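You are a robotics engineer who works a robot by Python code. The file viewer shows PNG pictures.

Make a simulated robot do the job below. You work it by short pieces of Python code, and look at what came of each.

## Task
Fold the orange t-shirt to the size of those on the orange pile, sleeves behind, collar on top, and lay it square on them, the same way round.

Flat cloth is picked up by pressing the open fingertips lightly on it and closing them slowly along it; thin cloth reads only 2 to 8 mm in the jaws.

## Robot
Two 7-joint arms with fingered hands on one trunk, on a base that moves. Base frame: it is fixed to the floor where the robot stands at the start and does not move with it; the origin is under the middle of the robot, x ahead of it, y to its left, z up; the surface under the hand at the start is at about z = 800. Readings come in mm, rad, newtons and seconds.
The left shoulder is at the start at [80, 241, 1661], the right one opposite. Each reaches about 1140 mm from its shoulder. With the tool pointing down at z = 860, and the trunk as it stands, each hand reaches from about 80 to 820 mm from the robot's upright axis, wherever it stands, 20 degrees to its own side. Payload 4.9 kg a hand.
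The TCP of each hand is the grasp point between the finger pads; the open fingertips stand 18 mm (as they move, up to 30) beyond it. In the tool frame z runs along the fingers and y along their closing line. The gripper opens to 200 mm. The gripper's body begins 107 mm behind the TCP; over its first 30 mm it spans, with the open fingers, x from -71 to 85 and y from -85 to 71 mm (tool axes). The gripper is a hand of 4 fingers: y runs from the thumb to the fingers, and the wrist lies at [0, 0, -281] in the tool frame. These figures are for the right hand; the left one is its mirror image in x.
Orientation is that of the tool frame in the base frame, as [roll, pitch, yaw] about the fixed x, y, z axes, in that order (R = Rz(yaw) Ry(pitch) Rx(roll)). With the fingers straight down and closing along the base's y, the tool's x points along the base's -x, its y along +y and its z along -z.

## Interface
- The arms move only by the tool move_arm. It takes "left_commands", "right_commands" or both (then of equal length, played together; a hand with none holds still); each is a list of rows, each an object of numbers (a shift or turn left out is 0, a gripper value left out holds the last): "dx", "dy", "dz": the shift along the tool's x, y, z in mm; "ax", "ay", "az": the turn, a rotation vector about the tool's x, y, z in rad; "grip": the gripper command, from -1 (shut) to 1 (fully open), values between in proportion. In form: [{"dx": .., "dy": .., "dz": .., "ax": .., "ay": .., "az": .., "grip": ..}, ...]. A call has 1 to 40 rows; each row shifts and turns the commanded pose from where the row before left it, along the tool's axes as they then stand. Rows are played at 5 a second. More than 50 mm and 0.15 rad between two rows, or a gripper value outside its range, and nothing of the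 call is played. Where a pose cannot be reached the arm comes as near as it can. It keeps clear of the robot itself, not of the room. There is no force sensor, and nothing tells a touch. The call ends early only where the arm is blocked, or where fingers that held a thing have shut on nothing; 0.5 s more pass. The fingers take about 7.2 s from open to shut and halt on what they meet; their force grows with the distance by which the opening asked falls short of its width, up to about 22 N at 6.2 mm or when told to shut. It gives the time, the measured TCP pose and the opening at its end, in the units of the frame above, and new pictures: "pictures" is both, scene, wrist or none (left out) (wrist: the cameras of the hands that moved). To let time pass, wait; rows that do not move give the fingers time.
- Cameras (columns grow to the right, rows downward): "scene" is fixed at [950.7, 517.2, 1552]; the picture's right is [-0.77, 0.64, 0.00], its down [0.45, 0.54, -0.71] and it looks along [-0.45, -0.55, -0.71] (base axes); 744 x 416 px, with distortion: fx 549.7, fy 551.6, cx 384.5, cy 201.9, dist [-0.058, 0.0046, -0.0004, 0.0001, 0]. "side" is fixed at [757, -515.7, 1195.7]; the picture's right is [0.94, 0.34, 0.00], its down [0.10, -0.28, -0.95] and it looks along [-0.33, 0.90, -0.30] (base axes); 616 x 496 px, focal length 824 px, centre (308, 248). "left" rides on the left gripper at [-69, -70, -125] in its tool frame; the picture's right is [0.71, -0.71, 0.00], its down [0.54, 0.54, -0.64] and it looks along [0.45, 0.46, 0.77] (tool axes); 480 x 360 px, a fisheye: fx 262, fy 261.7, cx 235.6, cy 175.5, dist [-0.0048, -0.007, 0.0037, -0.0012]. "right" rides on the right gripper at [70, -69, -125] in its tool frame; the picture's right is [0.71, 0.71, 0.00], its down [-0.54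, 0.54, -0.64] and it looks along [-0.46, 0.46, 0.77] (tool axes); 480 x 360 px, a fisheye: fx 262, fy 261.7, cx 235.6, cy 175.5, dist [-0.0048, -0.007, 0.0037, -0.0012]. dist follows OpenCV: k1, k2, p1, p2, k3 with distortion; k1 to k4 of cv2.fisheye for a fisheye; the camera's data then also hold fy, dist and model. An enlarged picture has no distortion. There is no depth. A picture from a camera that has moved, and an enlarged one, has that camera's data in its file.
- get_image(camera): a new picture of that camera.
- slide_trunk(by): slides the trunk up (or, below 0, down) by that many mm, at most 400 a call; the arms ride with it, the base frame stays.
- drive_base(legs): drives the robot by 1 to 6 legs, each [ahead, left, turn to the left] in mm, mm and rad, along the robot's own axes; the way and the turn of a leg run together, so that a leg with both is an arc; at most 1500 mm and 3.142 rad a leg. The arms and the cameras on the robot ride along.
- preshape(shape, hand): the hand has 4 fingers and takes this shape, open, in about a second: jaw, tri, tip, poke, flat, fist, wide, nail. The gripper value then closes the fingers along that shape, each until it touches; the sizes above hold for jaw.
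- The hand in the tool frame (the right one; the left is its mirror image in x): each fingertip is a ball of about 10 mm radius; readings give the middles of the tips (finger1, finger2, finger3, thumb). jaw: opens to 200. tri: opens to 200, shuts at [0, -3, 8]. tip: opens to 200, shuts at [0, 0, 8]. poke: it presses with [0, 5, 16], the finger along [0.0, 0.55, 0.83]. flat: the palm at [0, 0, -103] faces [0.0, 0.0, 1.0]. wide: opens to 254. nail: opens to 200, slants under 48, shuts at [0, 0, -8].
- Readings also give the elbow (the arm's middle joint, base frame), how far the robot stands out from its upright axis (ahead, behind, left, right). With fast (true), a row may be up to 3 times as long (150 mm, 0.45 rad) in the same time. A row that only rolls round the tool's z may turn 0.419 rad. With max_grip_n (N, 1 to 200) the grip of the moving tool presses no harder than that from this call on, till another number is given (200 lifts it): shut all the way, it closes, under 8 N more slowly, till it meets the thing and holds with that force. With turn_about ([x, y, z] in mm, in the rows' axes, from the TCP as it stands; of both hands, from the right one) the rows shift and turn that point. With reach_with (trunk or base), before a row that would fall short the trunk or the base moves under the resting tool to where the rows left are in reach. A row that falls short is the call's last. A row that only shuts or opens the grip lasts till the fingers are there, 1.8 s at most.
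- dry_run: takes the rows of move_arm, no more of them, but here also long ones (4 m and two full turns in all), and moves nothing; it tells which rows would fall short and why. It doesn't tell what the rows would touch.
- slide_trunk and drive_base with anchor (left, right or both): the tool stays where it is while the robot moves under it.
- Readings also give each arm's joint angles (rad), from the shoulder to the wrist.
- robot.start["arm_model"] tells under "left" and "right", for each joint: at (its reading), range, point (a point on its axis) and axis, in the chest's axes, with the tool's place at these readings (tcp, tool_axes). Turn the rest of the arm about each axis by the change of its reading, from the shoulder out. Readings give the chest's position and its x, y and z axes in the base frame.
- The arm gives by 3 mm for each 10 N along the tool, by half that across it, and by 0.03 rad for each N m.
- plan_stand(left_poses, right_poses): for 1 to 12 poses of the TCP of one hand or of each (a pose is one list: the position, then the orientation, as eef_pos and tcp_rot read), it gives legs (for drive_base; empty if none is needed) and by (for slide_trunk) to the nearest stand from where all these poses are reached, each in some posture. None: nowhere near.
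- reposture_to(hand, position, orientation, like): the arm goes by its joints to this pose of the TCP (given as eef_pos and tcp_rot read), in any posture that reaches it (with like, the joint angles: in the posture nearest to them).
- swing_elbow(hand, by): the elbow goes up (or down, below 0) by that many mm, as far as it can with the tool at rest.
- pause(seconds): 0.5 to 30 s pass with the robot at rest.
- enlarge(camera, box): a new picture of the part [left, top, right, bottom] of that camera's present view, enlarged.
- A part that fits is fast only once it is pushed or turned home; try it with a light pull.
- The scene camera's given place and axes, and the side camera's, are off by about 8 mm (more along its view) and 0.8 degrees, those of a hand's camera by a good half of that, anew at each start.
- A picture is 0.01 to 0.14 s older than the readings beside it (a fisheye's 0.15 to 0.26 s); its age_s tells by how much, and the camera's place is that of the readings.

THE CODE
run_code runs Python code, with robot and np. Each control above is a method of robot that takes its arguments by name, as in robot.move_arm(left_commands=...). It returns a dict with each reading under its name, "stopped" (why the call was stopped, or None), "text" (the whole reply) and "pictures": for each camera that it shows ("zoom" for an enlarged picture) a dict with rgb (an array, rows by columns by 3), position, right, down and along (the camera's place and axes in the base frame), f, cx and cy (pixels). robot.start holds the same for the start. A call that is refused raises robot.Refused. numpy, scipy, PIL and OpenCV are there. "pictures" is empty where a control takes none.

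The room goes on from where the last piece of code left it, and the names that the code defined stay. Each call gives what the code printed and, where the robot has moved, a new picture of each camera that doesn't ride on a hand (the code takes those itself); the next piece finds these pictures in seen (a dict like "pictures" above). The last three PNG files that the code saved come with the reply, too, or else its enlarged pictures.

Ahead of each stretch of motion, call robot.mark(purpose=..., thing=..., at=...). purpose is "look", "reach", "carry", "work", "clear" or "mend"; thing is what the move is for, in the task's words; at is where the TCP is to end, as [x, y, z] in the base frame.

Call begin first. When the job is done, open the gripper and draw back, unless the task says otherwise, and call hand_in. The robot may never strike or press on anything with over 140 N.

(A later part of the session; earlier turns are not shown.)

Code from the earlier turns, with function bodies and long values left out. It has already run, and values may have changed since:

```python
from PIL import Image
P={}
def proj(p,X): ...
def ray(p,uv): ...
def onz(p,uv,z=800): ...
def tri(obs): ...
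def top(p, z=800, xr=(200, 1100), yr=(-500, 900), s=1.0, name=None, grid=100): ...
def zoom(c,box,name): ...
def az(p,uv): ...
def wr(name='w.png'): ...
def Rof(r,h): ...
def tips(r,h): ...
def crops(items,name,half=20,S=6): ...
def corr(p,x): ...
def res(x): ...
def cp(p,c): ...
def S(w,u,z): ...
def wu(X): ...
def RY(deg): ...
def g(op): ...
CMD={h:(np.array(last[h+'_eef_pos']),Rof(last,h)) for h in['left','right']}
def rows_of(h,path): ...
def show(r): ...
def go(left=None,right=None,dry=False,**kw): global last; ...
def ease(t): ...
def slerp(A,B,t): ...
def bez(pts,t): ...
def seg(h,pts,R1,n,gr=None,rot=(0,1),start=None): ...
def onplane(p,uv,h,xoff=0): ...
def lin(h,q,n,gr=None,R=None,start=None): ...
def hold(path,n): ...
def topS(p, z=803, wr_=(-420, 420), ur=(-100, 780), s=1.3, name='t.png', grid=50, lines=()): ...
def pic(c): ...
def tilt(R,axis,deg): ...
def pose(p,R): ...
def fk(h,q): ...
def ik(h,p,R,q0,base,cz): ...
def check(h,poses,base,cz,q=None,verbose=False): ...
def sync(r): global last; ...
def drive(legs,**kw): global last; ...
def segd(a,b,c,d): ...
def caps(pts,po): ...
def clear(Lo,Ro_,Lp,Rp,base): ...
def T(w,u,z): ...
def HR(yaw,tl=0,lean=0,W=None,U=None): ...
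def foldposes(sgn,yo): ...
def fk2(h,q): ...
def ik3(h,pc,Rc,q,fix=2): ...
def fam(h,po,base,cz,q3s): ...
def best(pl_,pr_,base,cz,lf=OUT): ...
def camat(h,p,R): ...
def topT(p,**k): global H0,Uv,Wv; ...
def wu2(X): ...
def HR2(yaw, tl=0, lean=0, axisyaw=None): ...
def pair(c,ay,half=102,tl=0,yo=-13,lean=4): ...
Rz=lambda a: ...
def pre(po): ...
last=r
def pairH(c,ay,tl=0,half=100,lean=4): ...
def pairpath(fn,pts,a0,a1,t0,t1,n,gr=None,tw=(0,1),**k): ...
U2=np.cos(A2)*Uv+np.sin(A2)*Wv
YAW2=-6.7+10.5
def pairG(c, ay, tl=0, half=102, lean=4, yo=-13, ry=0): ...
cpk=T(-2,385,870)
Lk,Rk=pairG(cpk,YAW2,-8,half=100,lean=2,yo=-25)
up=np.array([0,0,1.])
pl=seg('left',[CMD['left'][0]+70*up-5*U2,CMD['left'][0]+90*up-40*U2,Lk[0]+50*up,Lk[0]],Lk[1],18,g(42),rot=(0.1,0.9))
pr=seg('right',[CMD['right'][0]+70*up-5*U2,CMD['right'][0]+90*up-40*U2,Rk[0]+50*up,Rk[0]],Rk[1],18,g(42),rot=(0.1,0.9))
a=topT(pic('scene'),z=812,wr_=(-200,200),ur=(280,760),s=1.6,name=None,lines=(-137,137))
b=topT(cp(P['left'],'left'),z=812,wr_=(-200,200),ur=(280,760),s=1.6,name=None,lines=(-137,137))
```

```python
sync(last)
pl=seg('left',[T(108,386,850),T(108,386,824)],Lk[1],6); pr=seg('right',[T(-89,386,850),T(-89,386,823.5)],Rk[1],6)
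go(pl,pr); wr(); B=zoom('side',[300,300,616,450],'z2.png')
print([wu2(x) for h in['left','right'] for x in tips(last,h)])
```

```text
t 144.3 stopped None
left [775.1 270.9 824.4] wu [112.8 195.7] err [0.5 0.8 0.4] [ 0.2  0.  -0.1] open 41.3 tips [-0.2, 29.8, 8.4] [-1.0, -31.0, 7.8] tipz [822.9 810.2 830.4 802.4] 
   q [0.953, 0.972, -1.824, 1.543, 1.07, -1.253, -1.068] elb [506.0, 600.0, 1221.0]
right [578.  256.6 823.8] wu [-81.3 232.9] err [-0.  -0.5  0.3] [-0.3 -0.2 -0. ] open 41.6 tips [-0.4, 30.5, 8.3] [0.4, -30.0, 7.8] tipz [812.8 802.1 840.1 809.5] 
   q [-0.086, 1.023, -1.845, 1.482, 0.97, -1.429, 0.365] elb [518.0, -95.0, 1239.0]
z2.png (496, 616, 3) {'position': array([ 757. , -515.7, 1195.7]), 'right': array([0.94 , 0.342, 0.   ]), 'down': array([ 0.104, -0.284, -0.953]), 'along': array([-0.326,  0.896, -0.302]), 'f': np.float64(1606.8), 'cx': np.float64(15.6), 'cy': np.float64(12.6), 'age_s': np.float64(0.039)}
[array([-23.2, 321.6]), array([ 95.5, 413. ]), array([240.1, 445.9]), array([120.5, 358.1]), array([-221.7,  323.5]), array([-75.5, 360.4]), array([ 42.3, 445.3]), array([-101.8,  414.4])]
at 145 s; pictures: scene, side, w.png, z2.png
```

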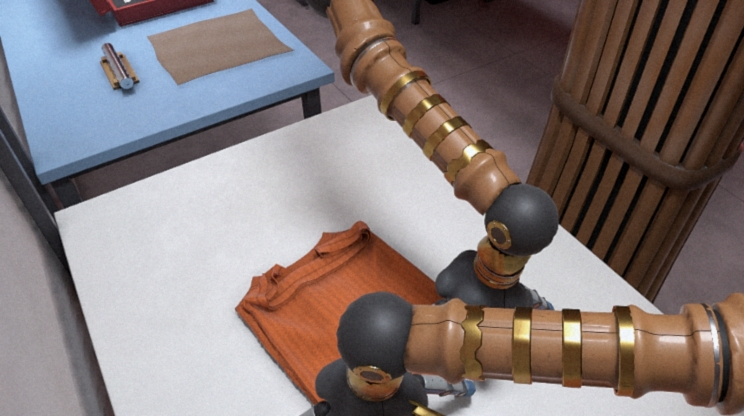

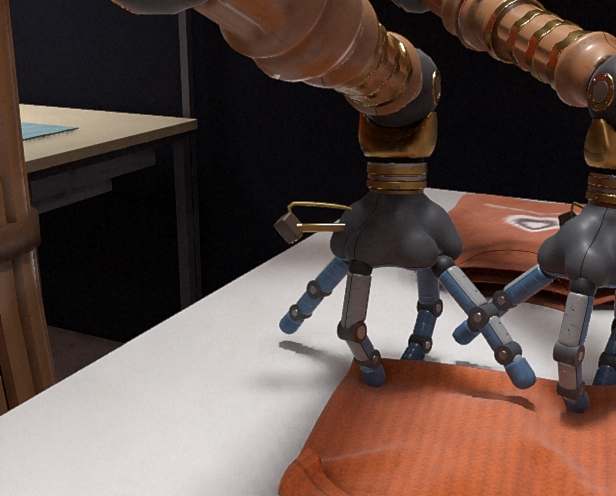

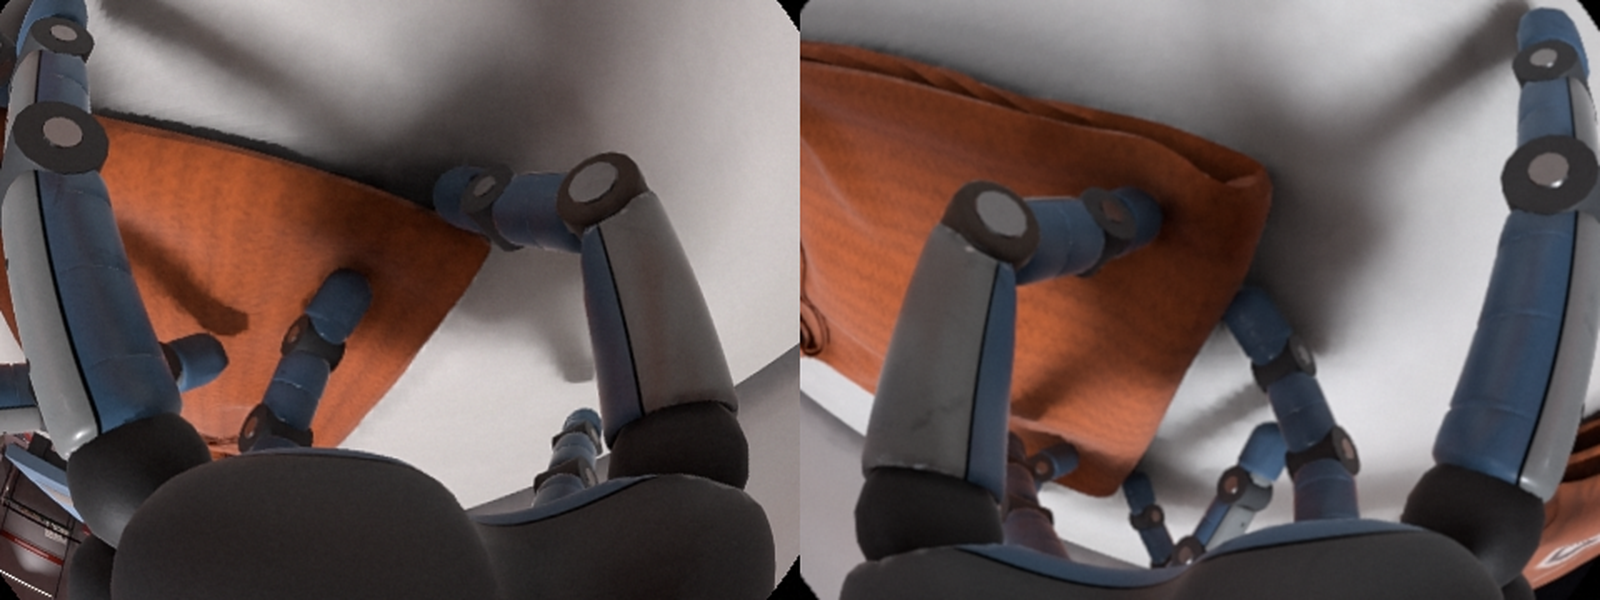

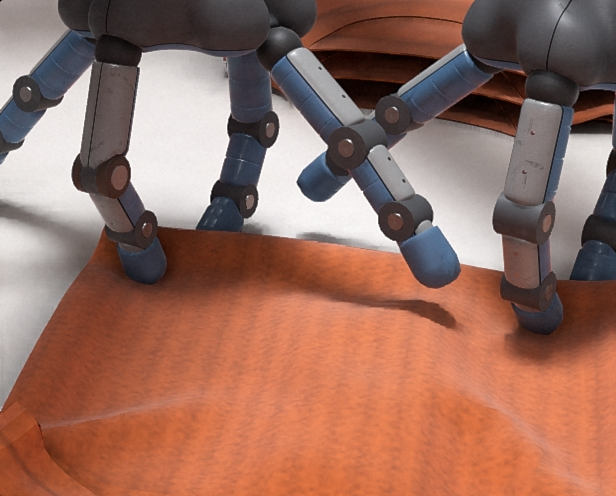

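```python
robot.mark(purpose='work',thing='pinch the fold of the folded t-shirt',at=T(100,403,824).tolist())
dl=T(-8,17.5,0)-T(0,0,0)
go(hold(lin('left',T(108,386,823.5)+dl,7,-1),2),hold(lin('right',T(-89,386,823)+dl,7,-1),2))
robot.mark(purpose='carry',thing='folded t-shirt to the orange pile',at=[581,868,880])
def pairC(c,ay,tl=0,yo=-25,lean=2): return pairG(c,ay,tl,half=98.5,lean=lean,yo=yo)
c0=(CMD['left'][0]+CMD['right'][0])/2; c1=c0+[0,0,75]+10*U2
pl,pr=pairpath(pairC,[c0,c1],YAW2,YAW2,-8,-4,6)
go(pl,pr); wr(); B=zoom('side',[280,230,616,496],'z2.png')
```

```text
t 147.4 stopped None
left [767.3 251.8 824.5] wu [107.3 215.6] err [-0.5 -0.3  1. ] [ 0.   0.1 -0.1] open 4.9 tips [-0.5, 14.4, 8.3] [-0.3, -11.1, 7.8] tipz [812.4 808.3 819.  805.2] 
   q [0.934, 0.96, -1.822, 1.557, 1.054, -1.26, -1.035] elb [508.0, 592.0, 1216.0]
right [571.7 239.2 824. ] wu [-85.5 250.9] err [0.5 0.1 1. ] [-0.2 -0.4 -0. ] open 4.5 tips [-0.5, 9.0, 9.6] [-0.1, -13.7, 5.9] tipz [807.6 803.5 835.8 809.7] 
   q [-0.035, 1.018, -1.869, 1.534, 0.951, -1.438, 0.377] elb [516.0, -114.0, 1236.0]
t 149.1 stopped None
left [768.8 243.2 897.8] wu [109.8 223.9] err [ 0.4  1.  -0.5] [-0.   0.3 -0.1] open 4.9 tips [0.0, 13.8, 8.3] [-0.3, -11.1, 7.8] tipz [881.9 880.6 882.4 879.1] 
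   q [0.89, 1.052, -1.772, 1.674, 1.093, -1.403, -0.915] elb [536.0, 595.0, 1252.0]
right [571.7 229.4 897.6] wu [-84.4 260.6] err [-0.2  0.3 -0.6] [-0.5 -0.1  0. ] open 4.5 tips [-0.2, 8.5, 10.2] [-0.1, -13.7, 5.9] tipz [874.  877.  889.5 882.5] 
   q [0.068, 1.084, -1.829, 1.726, 1.0, -1.497, 0.398] elb [529.1, -156.0, 1262.0]
z2.png (496, 616, 3) {'position': array([ 757. , -515.7, 1195.7]), 'right': array([0.94 , 0.342, 0.   ]), 'down': array([ 0.104, -0.284, -0.953]), 'along': array([-0.326,  0.896, -0.302]), 'f': np.float64(1511.2), 'cx': np.float64(51.3), 'cy': np.float64(41.3), 'age_s': np.float64(0.038)}
at 150 s; pictures: scene, side, w.png, z2.png
```

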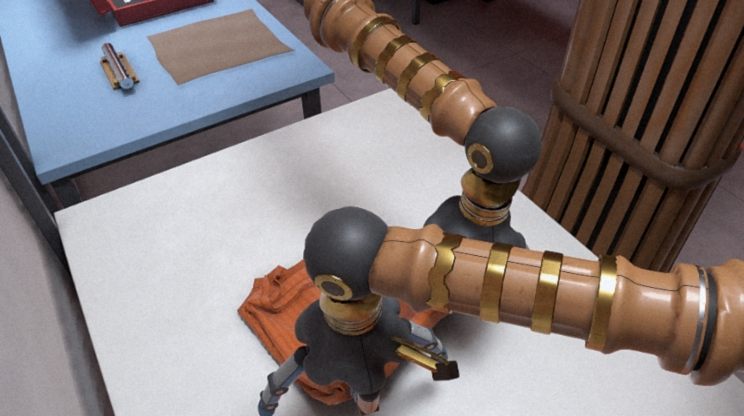

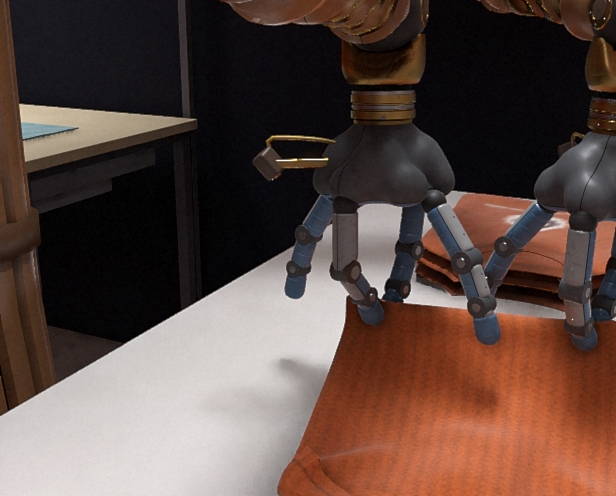

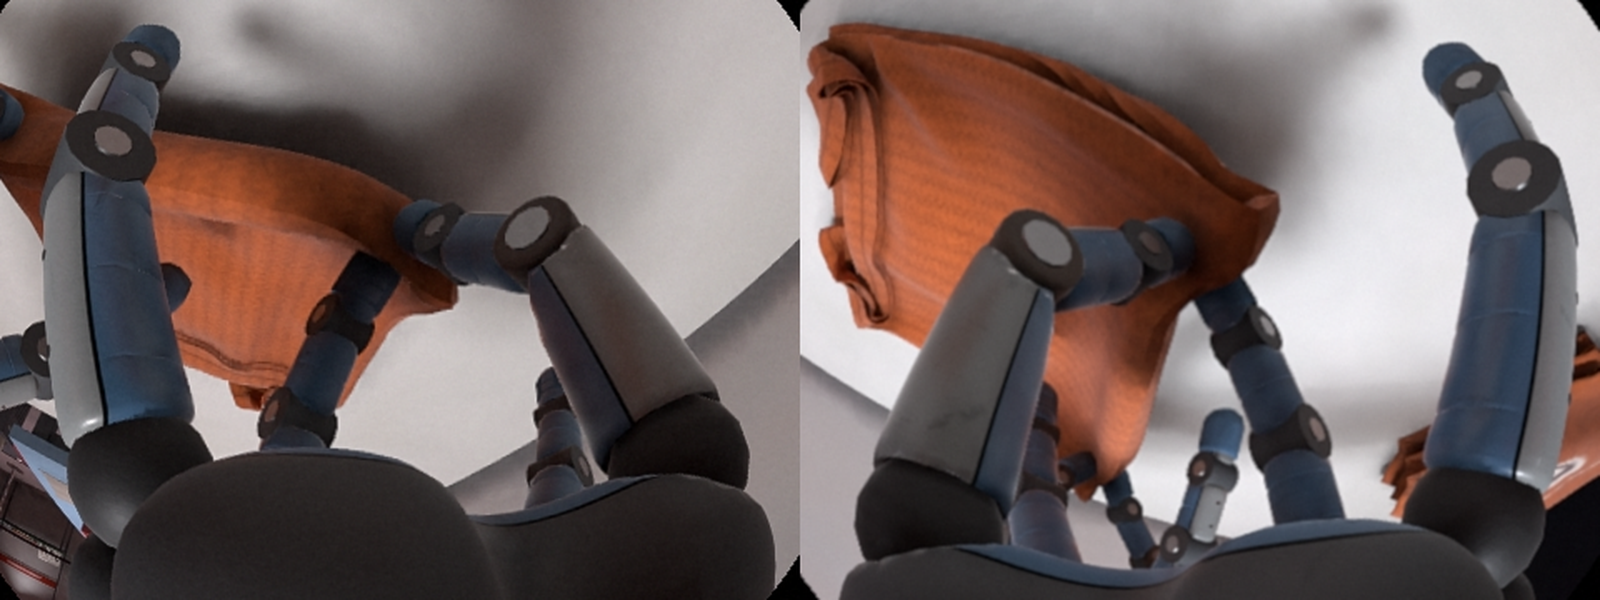

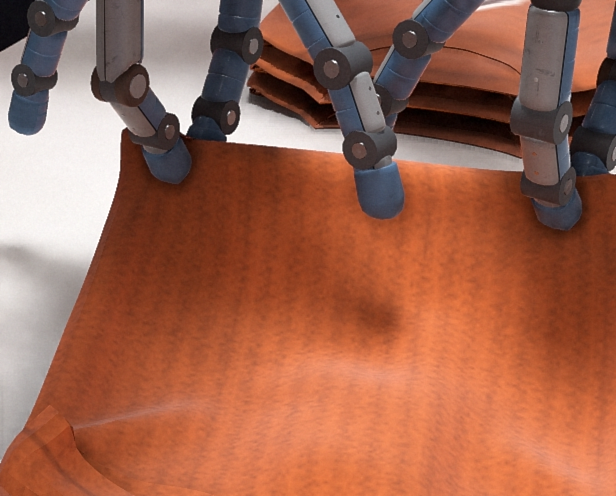

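```python
c2=np.array([655,215,1110.])
pl,pr=pairpath(pairC,[c1,c2],YAW2,YAW2+4,-4,0,11)
go(pl,pr,dry=True); go(pl,pr)
def trunk(by,**k):
    global last
    old=last; r=robot.slide_trunk(by=by,**k)
    if 'anchor' not in k:
        for h in['left','right']: CMD[h]=(CMD[h][0]+np.array(r[h+'_eef_pos'])-np.array(old[h+'_eef_pos']),CMD[h][1])
    last=r; show(r); print(r['chest position'])
trunk(140); wr(); B=zoom('side',[280,0,616,496],'z2.png')
```

```text
every row is in reach
left fingertips at the last pose, as now bent (base frame): [[643.0, 262.0, 1106.0], [749.0, 216.0, 1102.0], [864.0, 194.0, 1099.0], [756.0, 239.0, 1101.0]]
right fingertips at the last pose, as now bent (base frame): [[447.0, 236.0, 1099.0], [560.0, 211.0, 1099.0], [668.0, 168.0, 1107.0], [553.0, 189.0, 1103.0]]
t 155.2 stopped None
left [ 753.4  228.  1109.4] wu [ 96.3 240.8] err [ 0.8 -0.4 -0.6] [-0.1  0.3 -0.1] open 4.5 tips [0.0, 13.8, 8.3] [-0.3, -11.1, 7.8] tipz [1097.  1091.3 1089.6 1091.4] 
   q [0.833, 1.267, -1.532, 1.918, 1.332, -1.714, -0.639] elb [581.9, 602.0, 1348.0]
right [ 557.2  202.  1109.6] wu [-95.6 289.5] err [-0.2  0.4 -0.4] [-0.3 -0.3  0.2] open 4.5 tips [-0.2, 8.5, 10.2] [-0.1, -13.7, 5.9] tipz [1089.  1089.5 1098.3 1093.6] 
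   q [0.182, 1.283, -1.59, 2.073, 1.264, -1.698, 0.433] elb [557.0, -211.0, 1353.0]
t 157.5 stopped None
left [ 754.2  227.9 1249. ] wu [ 97.1 240.8] err [ 0.8 -0.4 -0.6] [ 0.2  0.1 -0.1] open 4.5 tips [0.0, 13.8, 8.3] [-0.3, -11.1, 7.8] tipz [1236.3 1230.9 1229.4 1231.1] 
   q [0.831, 1.272, -1.541, 1.92, 1.328, -1.709, -0.634] elb [583.0, 602.0, 1491.0]
right [ 558.   201.8 1248.6] wu [-94.8 289.6] err [-0.2  0.4 -0.4] [-0.3 -0.3  0.2] open 4.5 tips [-0.2, 8.5, 10.2] [-0.1, -13.7, 5.9] tipz [1228.  1228.5 1237.3 1232.6] 
   q [0.182, 1.285, -1.595, 2.073, 1.264, -1.693, 0.433] elb [557.0, -212.0, 1494.0]
[109.8, 147.8, 1621.5]
z2.png (496, 616, 3) {'position': array([ 757. , -515.7, 1195.7]), 'right': array([0.94 , 0.342, 0.   ]), 'down': array([ 0.104, -0.284, -0.953]), 'along': array([-0.326,  0.896, -0.302]), 'f': np.float64(824.3), 'cx': np.float64(308.0), 'cy': np.float64(248.0), 'age_s': np.float64(0.083)}
at 159 s; pictures: scene, side, w.png, z2.png
```

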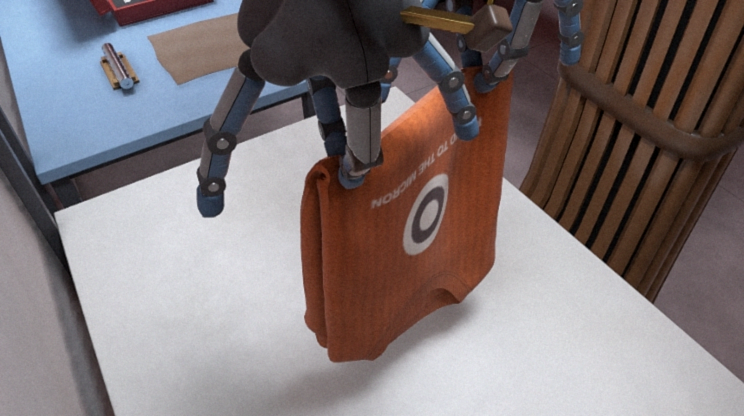

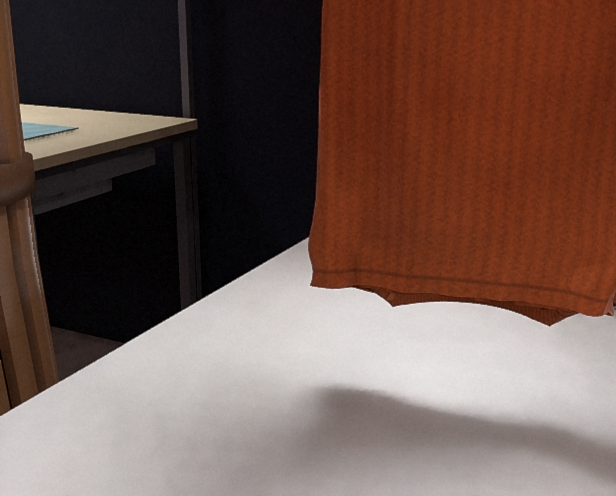

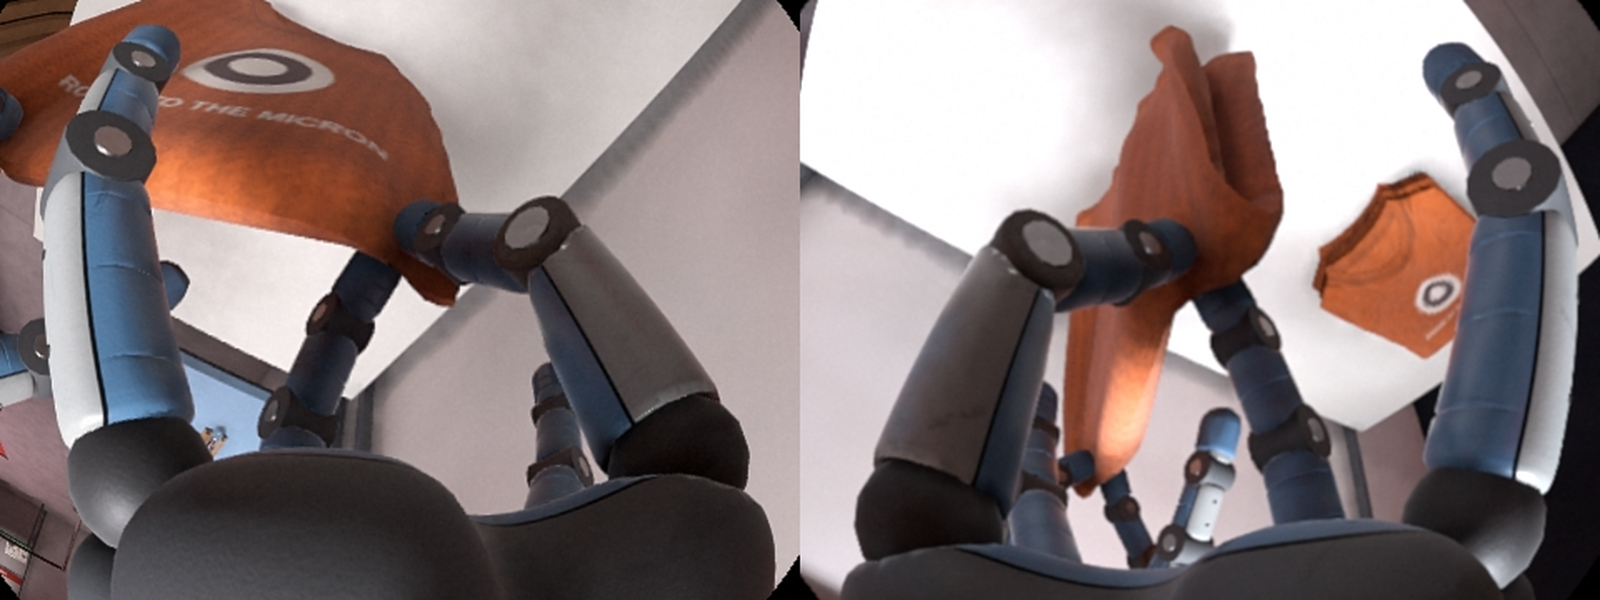

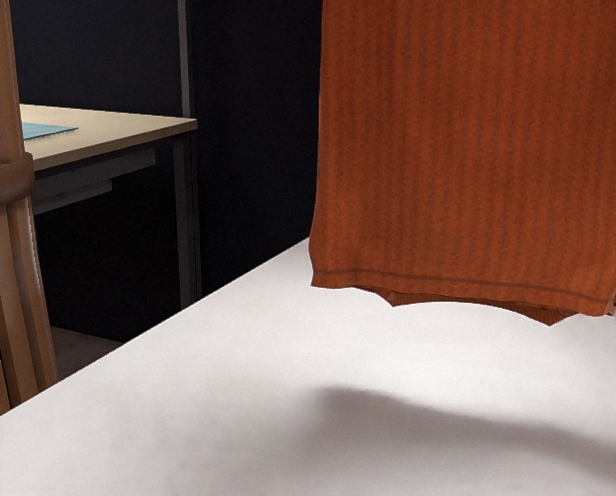

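```python
Sc=pic('scene'); Sd=pic('side')
for nm,a,b in[('tip near',(461,303),(394,307)),('tip far',(377,360),(550,326))]:
    X,e=tri([(Sc,a),(Sd,b)]); print(nm,X.round(),e)
def onv(p,uv,yoff=0):
    o=(np.array(last['left_eef_pos'])+last['right_eef_pos'])/2; w=np.array(last['left_eef_pos'])-last['right_eef_pos']; w/=np.linalg.norm(w); n=np.array([-w[1],w[0],0])
    d=ray(p,uv); X=p['position']+d*((o+yoff*n-p['position'])@n)/(d@n); return ((X-o)@w).round(),X[2].round()
print('hem',[onv(Sd,uv,-15) for uv in[(311,287),(460,294),(608,317)]],'shoulders',[onv(Sc,uv,15) for uv in[(331,361),(494,263)]],'top',[onv(Sc,uv,0) for uv in[(400,122),(320,160)]])
A=zoom('right',[330,170,480,330],'z1.png'); print([ (onz(cp(P['right'],'right'),((u-800)*.6,v*.6),0)).round() for u,v in[(1415,405),(1440,450),(1362,520)]])
# beige table corner and post from the side camera
print([onz(Sd,uv,z).round() for uv,z in[((197,120),1000),((197,120),900),((197,120),800),((42,395),0)]])
```

```text
tip near [579. 243. 891.] [2.2, 2.2]
tip far [730. 237. 896.] [1.4, 1.4]
hem [(np.float64(-145.0), np.float64(925.0)), (np.float64(-6.0), np.float64(930.0)), (np.float64(123.0), np.float64(920.0))] shoulders [(np.float64(151.0), np.float64(999.0)), (np.float64(-205.0), np.float64(844.0))] top [(np.float64(26.0), np.float64(1251.0)), (np.float64(124.0), np.float64(1267.0))]
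z1.png (480, 480, 3) {'position': array([ 465.2,  155.6, 1371.1]), 'right': array([-0.469,  0.883, -0.019]), 'down': array([0.65 , 0.359, 0.67 ]), 'along': array([ 0.599,  0.302, -0.742]), 'f': np.float64(353.0), 'cx': np.float64(-133.4), 'cy': np.float64(51.1), 'age_s': np.float64(0.175)}
[array([1734., 2388.,    0.]), array([2108., 3221.,    0.]), array([3595., 3839.,    0.])]
[array([ 180.,  606., 1000.]), array([-113., 1168.,  900.]), array([-406., 1730.,  800.]), array([-760., 1336.,    0.])]
at 159 s; pictures: z1.png
```

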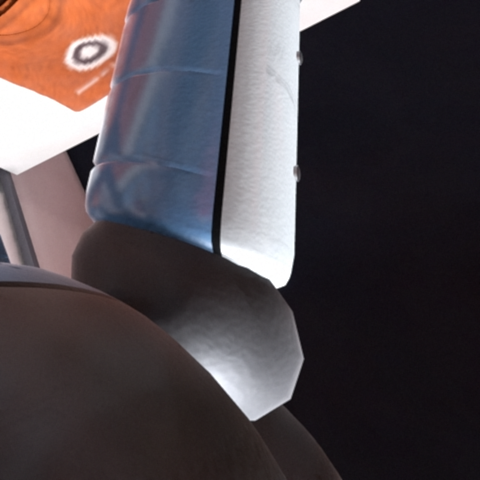

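```python
def yoof(ay): return -25-17*np.clip((ay-90)/88,0,1)
def pairT(c,ay,tl=0): return pairG(c,ay,tl,half=98.5,lean=2,yo=yoof(ay))
for b in[(130,400,-.05),(130,450,0),(130,500,.1)]:
    print(b,*[best(*pairT(c,ay,tl),b,1621) for c,ay,tl in[((667,514,1249),100,0),((667,514,1249),140,0),((668,510,1249),178,0),((671,600,1130),178,5)]])
for b in[(130,660,.25),(140,640,.2)]:
    print(b,*[best(*pairT(c,ay,tl),b,1480) for c,ay,tl in[((671,600,1130),178,5),((675,720,1000),178,15),((680,865,885),178,25)]])
c2=(CMD['left'][0]+CMD['right'][0])/2; print(c2)
c3=np.array([650,210,1249.])
pl,pr=pairpath(pairT,[c2,c3],YAW2+4,90,0,0,24)
go(pl,pr,dry=True)
```

```text
(130, 400, -0.05) 61[0.28,0.57|1.0,-1.3] 61[0.12,0.57|1.7,-2.0] 61[0.11,0.40|2.5,-2.6] 61[0.19,0.34|2.2,-2.7]
(130, 450, 0) 61[0.32,0.52|1.1,-1.3] 61[0.18,0.57|1.8,-2.0] 61[0.19,0.42|2.6,-2.6] 61[0.22,0.40|2.3,-2.6]
(130, 500, 0.1) 61[0.42,0.40|1.1,-1.4] 61[0.29,0.57|1.9,-2.0] 61[0.32,0.43|2.6,-2.6] 61[0.31,0.45|2.5,-2.5]
(130, 660, 0.25) 61[0.46,0.44|2.5,-2.6] 61[0.41,0.47|2.1,-2.4] 61[0.47,0.36|1.6,-2.6]
(140, 640, 0.2) 61[0.40,0.47|2.6,-2.5] 61[0.34,0.47|2.0,-2.5] 61[0.47,0.24|1.5,-2.7]
[ 655.8   214.85 1249.3 ]
every row is in reach
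left fingertips at the last pose, as now bent (base frame): [[601.0, 204.0, 1246.0], [662.0, 303.0, 1242.0], [699.0, 414.0, 1240.0], [640.0, 313.0, 1242.0]]
right fingertips at the last pose, as now bent (base frame): [[600.0, 8.0, 1240.0], [640.0, 117.0, 1240.0], [697.0, 218.0, 1247.0], [661.0, 107.0, 1244.0]]
at 159 s; pictures: scene, side
```

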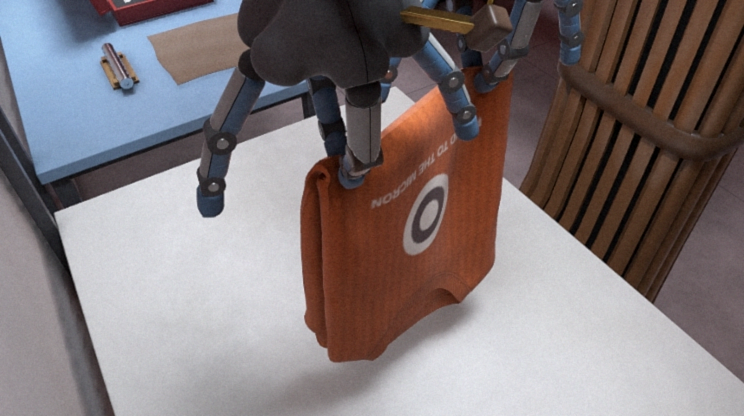

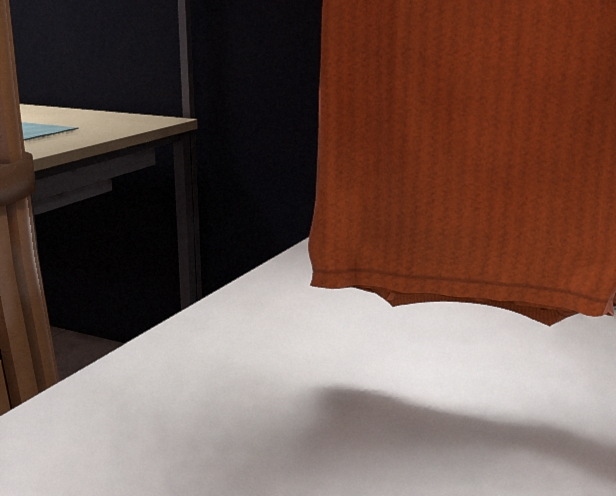

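```python
c3=np.array([640,150,1249.])
pl,pr=pairpath(pairT,[c2,c3],YAW2+4,85,0,0,24)
go(pl,pr); wr()
```

```text
t 163.7 stopped None
left [ 648.8  248.  1248.9] wu [-10.  233.2] err [ 0.2 -0.1 -0.1] [ 0.2 -0.  -0.2] open 4.2 tips [-5.6, 12.7, 7.6] [0.1, -10.5, 8.2] tipz [1235.4 1231.6 1230.1 1230.6] 
   q [0.993, 1.278, -1.641, 2.253, 1.302, -1.67, 0.894] elb [541.0, 657.0, 1489.0]
right [ 631.2   52.5 1250. ] wu [ -4.6 429.4] err [-0.2  0.6  1. ] [-0.1 -0.  -0.1] open 4.2 tips [-5.7, 9.2, 8.9] [0.5, -13.7, 6.2] tipz [1230.4 1231.4 1237.8 1233.6] 
   q [0.524, 1.431, -1.684, 2.066, 1.391, -1.504, -1.23] elb [507.0, -355.0, 1554.0]
at 164 s; pictures: scene, side, w.png
```

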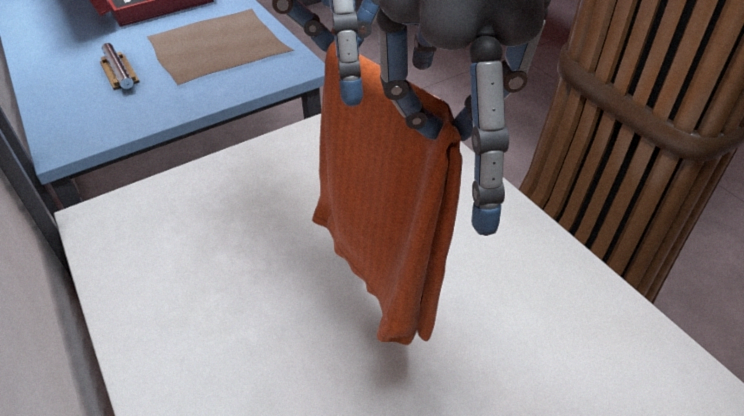

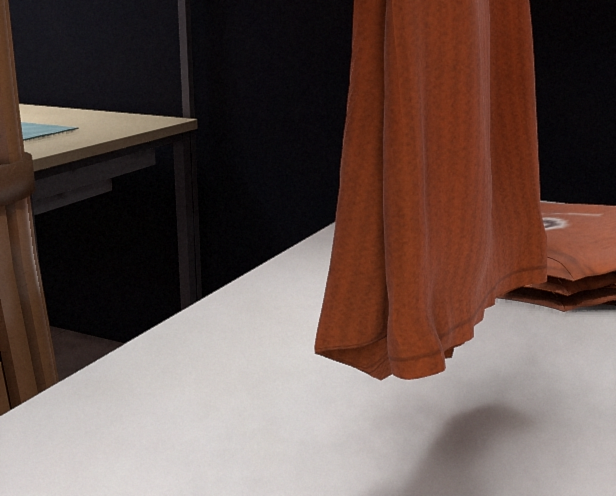

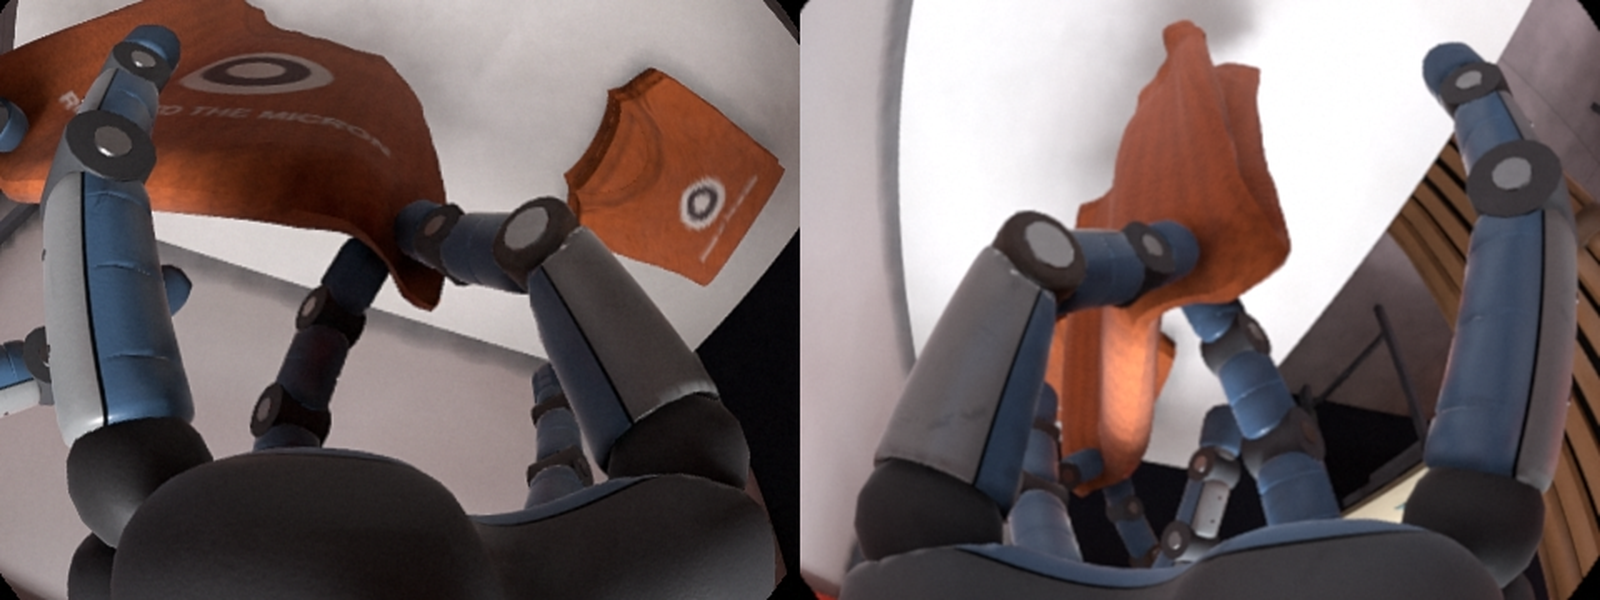

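```python
A=zoom('left',[180,100,300,220],'z1.png'); B=zoom('right',[180,100,310,230],'z2.png'); C=zoom('scene',[290,20,520,170],'z3.png')
print(last['left_fingertips'],last['right_fingertips'])
```

```text
z1.png (480, 480, 3) {'position': array([ 553.7,  226.9, 1374.6]), 'right': array([-0.255,  0.966, -0.03 ]), 'down': array([0.741, 0.216, 0.636]), 'along': array([ 0.621,  0.14 , -0.772]), 'f': np.float64(998.9), 'cx': np.float64(221.5), 'cy': np.float64(303.9), 'age_s': np.float64(0.213)}
z2.png (480, 480, 3) {'position': array([ 655. ,  -46.6, 1372.6]), 'right': array([-0.967, -0.256, -0.013]), 'down': array([-0.199,  0.718,  0.667]), 'along': array([-0.161,  0.647, -0.745]), 'f': np.float64(917.6), 'cx': np.float64(203.4), 'cy': np.float64(280.3), 'age_s': np.float64(0.168)}
z3.png (417, 744, 3) {'position': array([ 950.7,  517.2, 1552. ]), 'right': array([-0.77 ,  0.637,  0.   ]), 'down': array([ 0.45 ,  0.544, -0.708]), 'along': array([-0.451, -0.545, -0.706]), 'f': np.float64(1516.4), 'cx': np.float64(314.6), 'cy': np.float64(504.6), 'age_s': np.float64(0.08)}
[[-115.6, -0.7, 6.7], [-5.6, 12.7, 7.6], [116.3, 0.2, 5.5], [0.1, -10.5, 8.2]] [[115.0, 0.0, 6.2], [-5.7, 9.2, 8.9], [-115.9, -0.3, 5.7], [0.5, -13.7, 6.2]]
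at 165 s; pictures: z1.png, z2.png, z3.png
```

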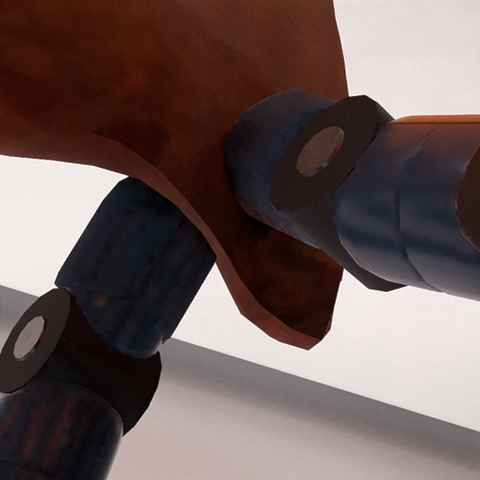

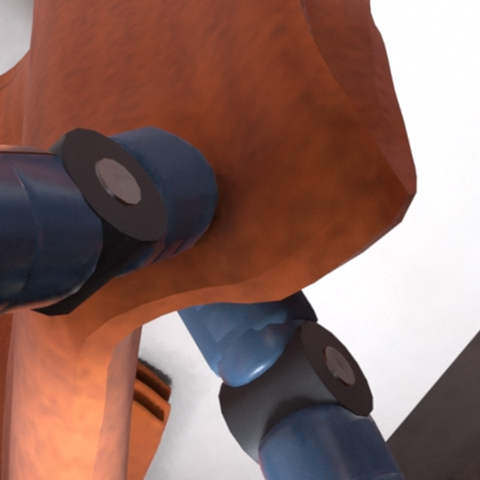

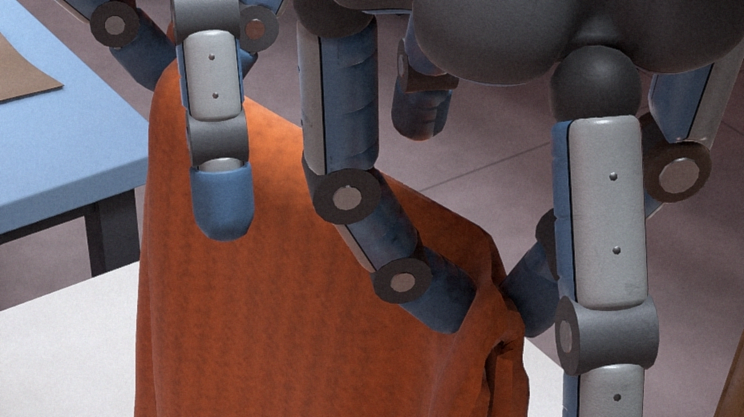

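```python
drive([[8,304,0.165]]); print(last['left_fingertips'],last['right_fingertips'],last['stands out'])
def cur():
    l,r=CMD['left'][0],CMD['right'][0]; d=l-r; return (l+r)/2,np.degrees(np.arctan2(d[1],d[0])),np.linalg.norm(d)/2
c4,a4,h4=cur(); print(c4,a4,h4)
def yoof(ay): return -25-15*np.clip((ay-a4)/(178-a4),0,1)
def pairT(c,ay,tl=0): return pairG(c,ay,tl,half=h4-2.5*np.clip((ay-a4)/20,0,1),lean=2,yo=yoof(ay))
c5=np.array([668,500,1249.])
pl,pr=pairpath(pairT,[c4,c5],a4,178,0,0,30)
go(pl,pr,dry=True); wr()
```

```text
base [134.5, 449.4, -0.0] None
t 167.6 stopped None
left [ 659.1  641.3 1248.7] wu [ -45.6 -158.7] err [ 0.2 -0.1 -0.1] [ 0.2 -0.  -0.2] open 4.2 tips [-5.6, 12.7, 7.6] [0.1, -10.5, 8.2] tipz [1235.5 1231.5 1229.7 1230.3] 
   q [0.993, 1.278, -1.639, 2.251, 1.302, -1.67, 0.892] elb [485.0, 1025.0, 1489.0]
right [ 673.3  445.8 1249.9] wu [-8.7 33.8] err [-0.2  0.6  1. ] [-0.1 -0.  -0.1] open 4.2 tips [-5.7, 9.2, 8.9] [0.2, -14.0, 5.0] tipz [1230.3 1231.3 1237.7 1234.7] 
   q [0.524, 1.431, -1.684, 2.066, 1.391, -1.504, -1.229] elb [619.0, 23.0, 1554.0]
[[-115.6, -0.7, 6.7], [-5.6, 12.7, 7.6], [116.3, 0.2, 5.5], [0.1, -10.5, 8.2]] [[115.0, 0.0, 6.2], [-5.7, 9.2, 8.9], [-115.9, -0.3, 5.7], [0.2, -14.0, 5.0]] [610.0, 300.0, 660.0, 490.0]
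[ 666.2   543.3  1248.85] 94.26347139428488 98.39748252364744
every row is in reach
left fingertips at the last pose, as now bent (base frame): [[656.0, 425.0, 1244.0], [584.0, 508.0, 1240.0], [485.0, 580.0, 1239.0], [565.0, 495.0, 1240.0]]
right fingertips at the last pose, as now bent (base frame): [[848.0, 419.0, 1241.0], [752.0, 493.0, 1241.0], [677.0, 574.0, 1246.0], [771.0, 506.0, 1244.0]]
at 168 s; pictures: scene, side, w.png
```

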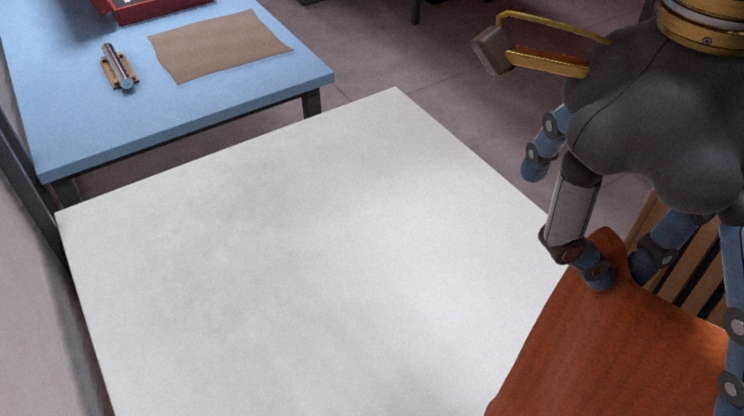

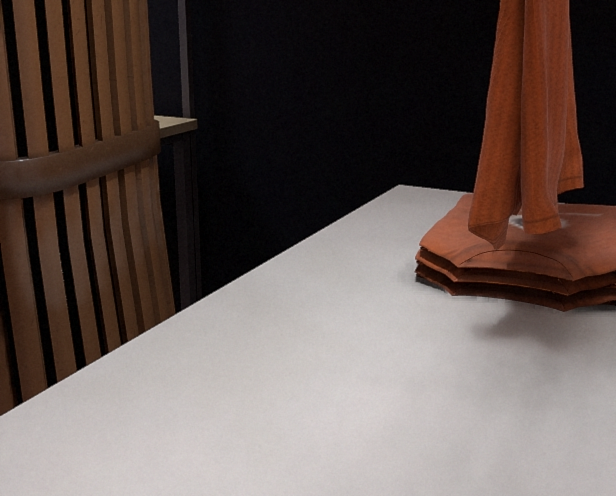

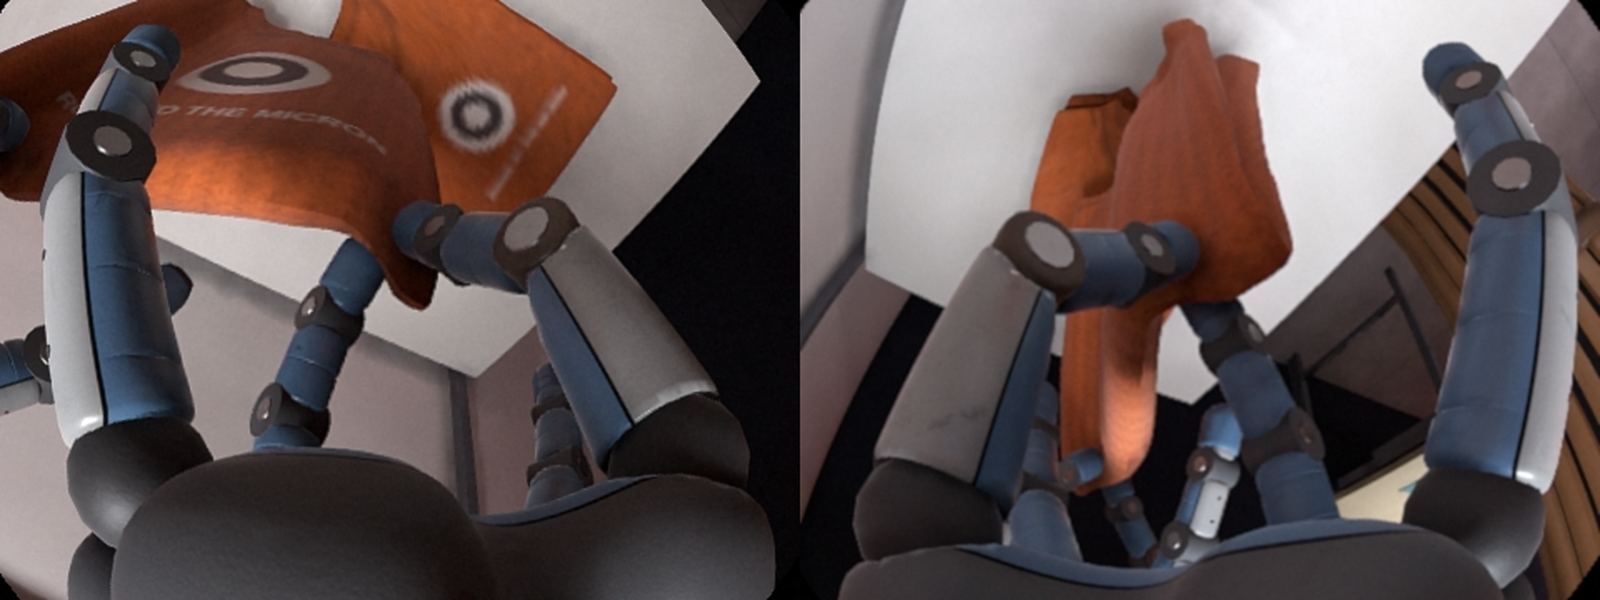

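```python
go(pl,pr); print(last['left_fingertips'],last['right_fingertips']); wr(); B=zoom('side',[376,90,616,330],'z2.png')
Sd=pic('side')
for uv in[(175,305),(160,140),(165,230)]:
    d=ray(Sd,uv); print([(Sd['position']+d*(y-Sd['position'][1])/d[1]).round() for y in(520,600)])
```

```text
t 178.2 stopped None
left [ 571.8  501.8 1247.9] wu [-116.1   -9.9] err [-0.4 -1.5 -1.1] [ 0.4  0.2 -0.3] open 4.2 tips [-8.8, 12.8, 7.4] [0.5, -9.6, 6.9] tipz [1233.4 1231.  1230.2 1230.8] 
   q [0.642, 1.244, -1.667, 2.375, 1.239, -1.751, 2.552] elb [580.0, 910.0, 1474.0]
right [ 763.   494.6 1249.3] wu [ 74.7 -25.1] err [-0.8 -2.1  0.3] [ 0.1 -0.3 -0.3] open 3.5 tips [-9.9, 8.4, 8.7] [-0.1, -10.5, 5.0] tipz [1230.3 1231.  1236.4 1234.1] 
   q [0.342, 1.478, -1.677, 1.721, 1.489, -1.482, -2.592] elb [648.0, 97.0, 1575.0]
[[-115.6, -0.7, 6.7], [-8.8, 12.8, 7.4], [116.3, 0.2, 5.5], [0.5, -9.6, 6.9]] [[115.0, 0.0, 6.2], [-9.9, 8.4, 8.7], [-115.9, -0.3, 5.7], [-0.1, -10.5, 5.0]]
z2.png (496, 616, 3) {'position': array([ 757. , -515.7, 1195.7]), 'right': array([0.94 , 0.342, 0.   ]), 'down': array([ 0.104, -0.284, -0.953]), 'along': array([-0.326,  0.896, -0.302]), 'f': np.float64(1703.5), 'cx': np.float64(-20.5), 'cy': np.float64(326.5), 'age_s': np.float64(0.099)}
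[array([176., 520., 732.]), array([131., 600., 695.])]
[array([164., 520., 983.]), array([118., 600., 966.])]
[array([165., 520., 849.]), array([119., 600., 822.])]
at 179 s; pictures: scene, side, w.png, z2.png
```

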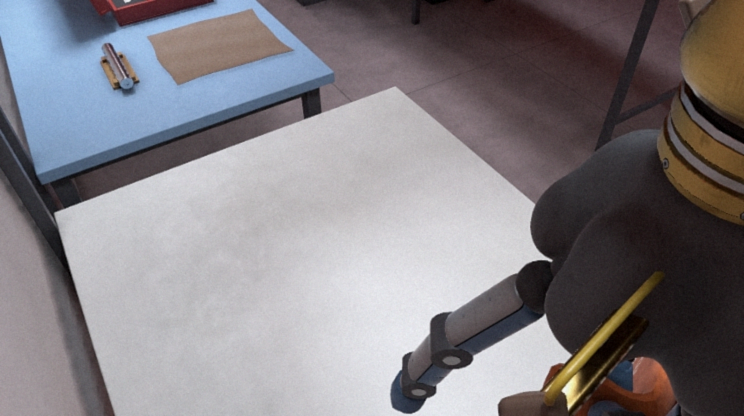

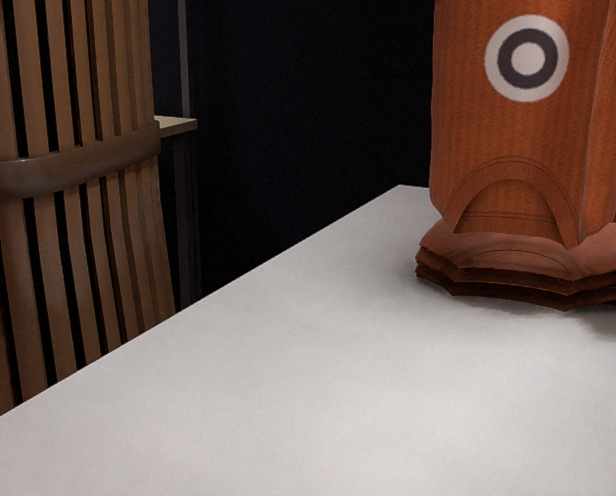

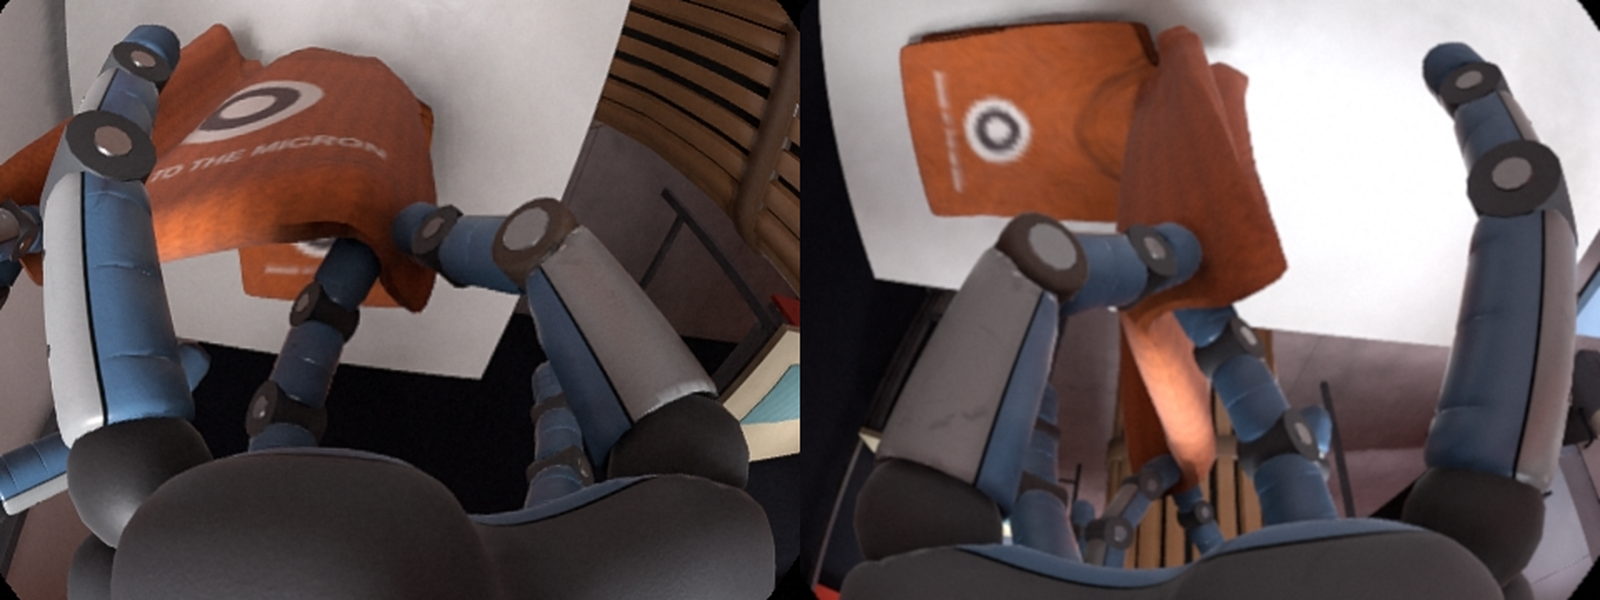

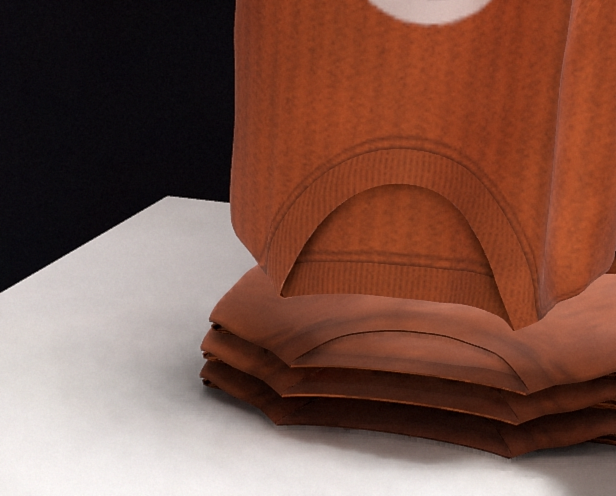

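```python
Rr=cp(P['right'],'right'); Lr=cp(P['left'],'left'); Bc=cp(B,'side')
f=lambda u,v:((u-800)*.6,v*.6)
print('hem far',onz(Rr,f(1180,28),922).round(),'shoulder far',onz(Rr,f(1243,70),922).round(),onz(Lr,(222*.6,26*.6),922).round())
for uv in[(283,297),(514,330)]:
    d=ray(Bc,uv); print('tip',(Bc['position']+d*(893-Bc['position'][2])/d[2]).round())
def pairL(c,ay,tl=0,yo=-30): return pairG(c,ay,tl,half=96.5,lean=2,yo=yo)
way=[((667,475,1249),0),((667,470,1165),0),((671,600,1070),6),((675,740,980),14),((680,865,885),22)]
for b in[(180,600,.15),(170,640,.2),(160,620,.3),(190,660,.1)]:
    for cz in[1540,1490]:
        print(b,cz,*[best(*pairL(c,178,tl),b,1621 if i==0 else cz) for i,(c,tl) in enumerate(way)])
top(Rr,z=851,xr=(480,880),yr=(470,930),s=2,name='t1.png',grid=50);
```

```text
hem far [810. 511. 922.] shoulder far [769. 446. 922.] [762. 444. 922.]
tip [594. 510. 893.]
tip [732. 492. 893.]
(180, 600, 0.15) 1540 57[0.14,0.19|2.9,-2.8] 57[0.15,0.18|2.9,-2.8] 57[0.31,0.40|2.6,-2.6] 57[0.32,0.39|2.2,-2.6] R--
(180, 600, 0.15) 1490 57[0.14,0.19|2.9,-2.8] 57[0.08,0.17|2.9,-2.8] 57[0.22,0.37|2.8,-2.6] 57[0.24,0.40|2.4,-2.6] 57[0.30,0.12|1.6,-2.9]
(170, 640, 0.2) 1540 57[0.17,0.11|2.8,-2.9] 57[0.17,0.10|2.8,-2.9] 57[0.29,0.36|2.7,-2.6] 57[0.39,0.40|2.4,-2.6] 57[0.37,0.15|1.5,-2.8]
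(170, 640, 0.2) 1490 57[0.17,0.11|2.8,-2.9] 57[0.12,0.09|2.9,-2.9] 57[0.20,0.35|2.8,-2.7] 57[0.31,0.42|2.5,-2.6] 57[0.47,0.23|1.7,-2.8]
(160, 620, 0.3) 1540 57[0.25,0.14|2.7,-2.9] 57[0.25,0.13|2.7,-2.9] 57[0.37,0.40|2.6,-2.6] 57[0.46,0.43|2.3,-2.6] 57[0.47,0.18|1.6,-2.8]
(160, 620, 0.3) 1490 57[0.25,0.14|2.7,-2.9] 57[0.21,0.12|2.8,-2.9] 57[0.29,0.36|2.7,-2.6] 57[0.38,0.45|2.4,-2.6] 57[0.47,0.25|1.7,-2.8]
(190, 660, 0.1) 1540 57[0.07,0.09|2.9,-2.9] 57[0.07,0.08|2.9,-2.9] 57[0.21,0.35|2.8,-2.7] 57[0.30,0.40|2.3,-2.6] 57[0.17,0.16|2.1,-2.8]
(190, 660, 0.1) 1490 57[0.07,0.09|2.9,-2.9] L-- 57[0.09,0.34|2.9,-2.7] 57[0.22,0.41|2.6,-2.6] 57[0.17,0.23|2.2,-2.8]
at 179 s; pictures: t1.png
```

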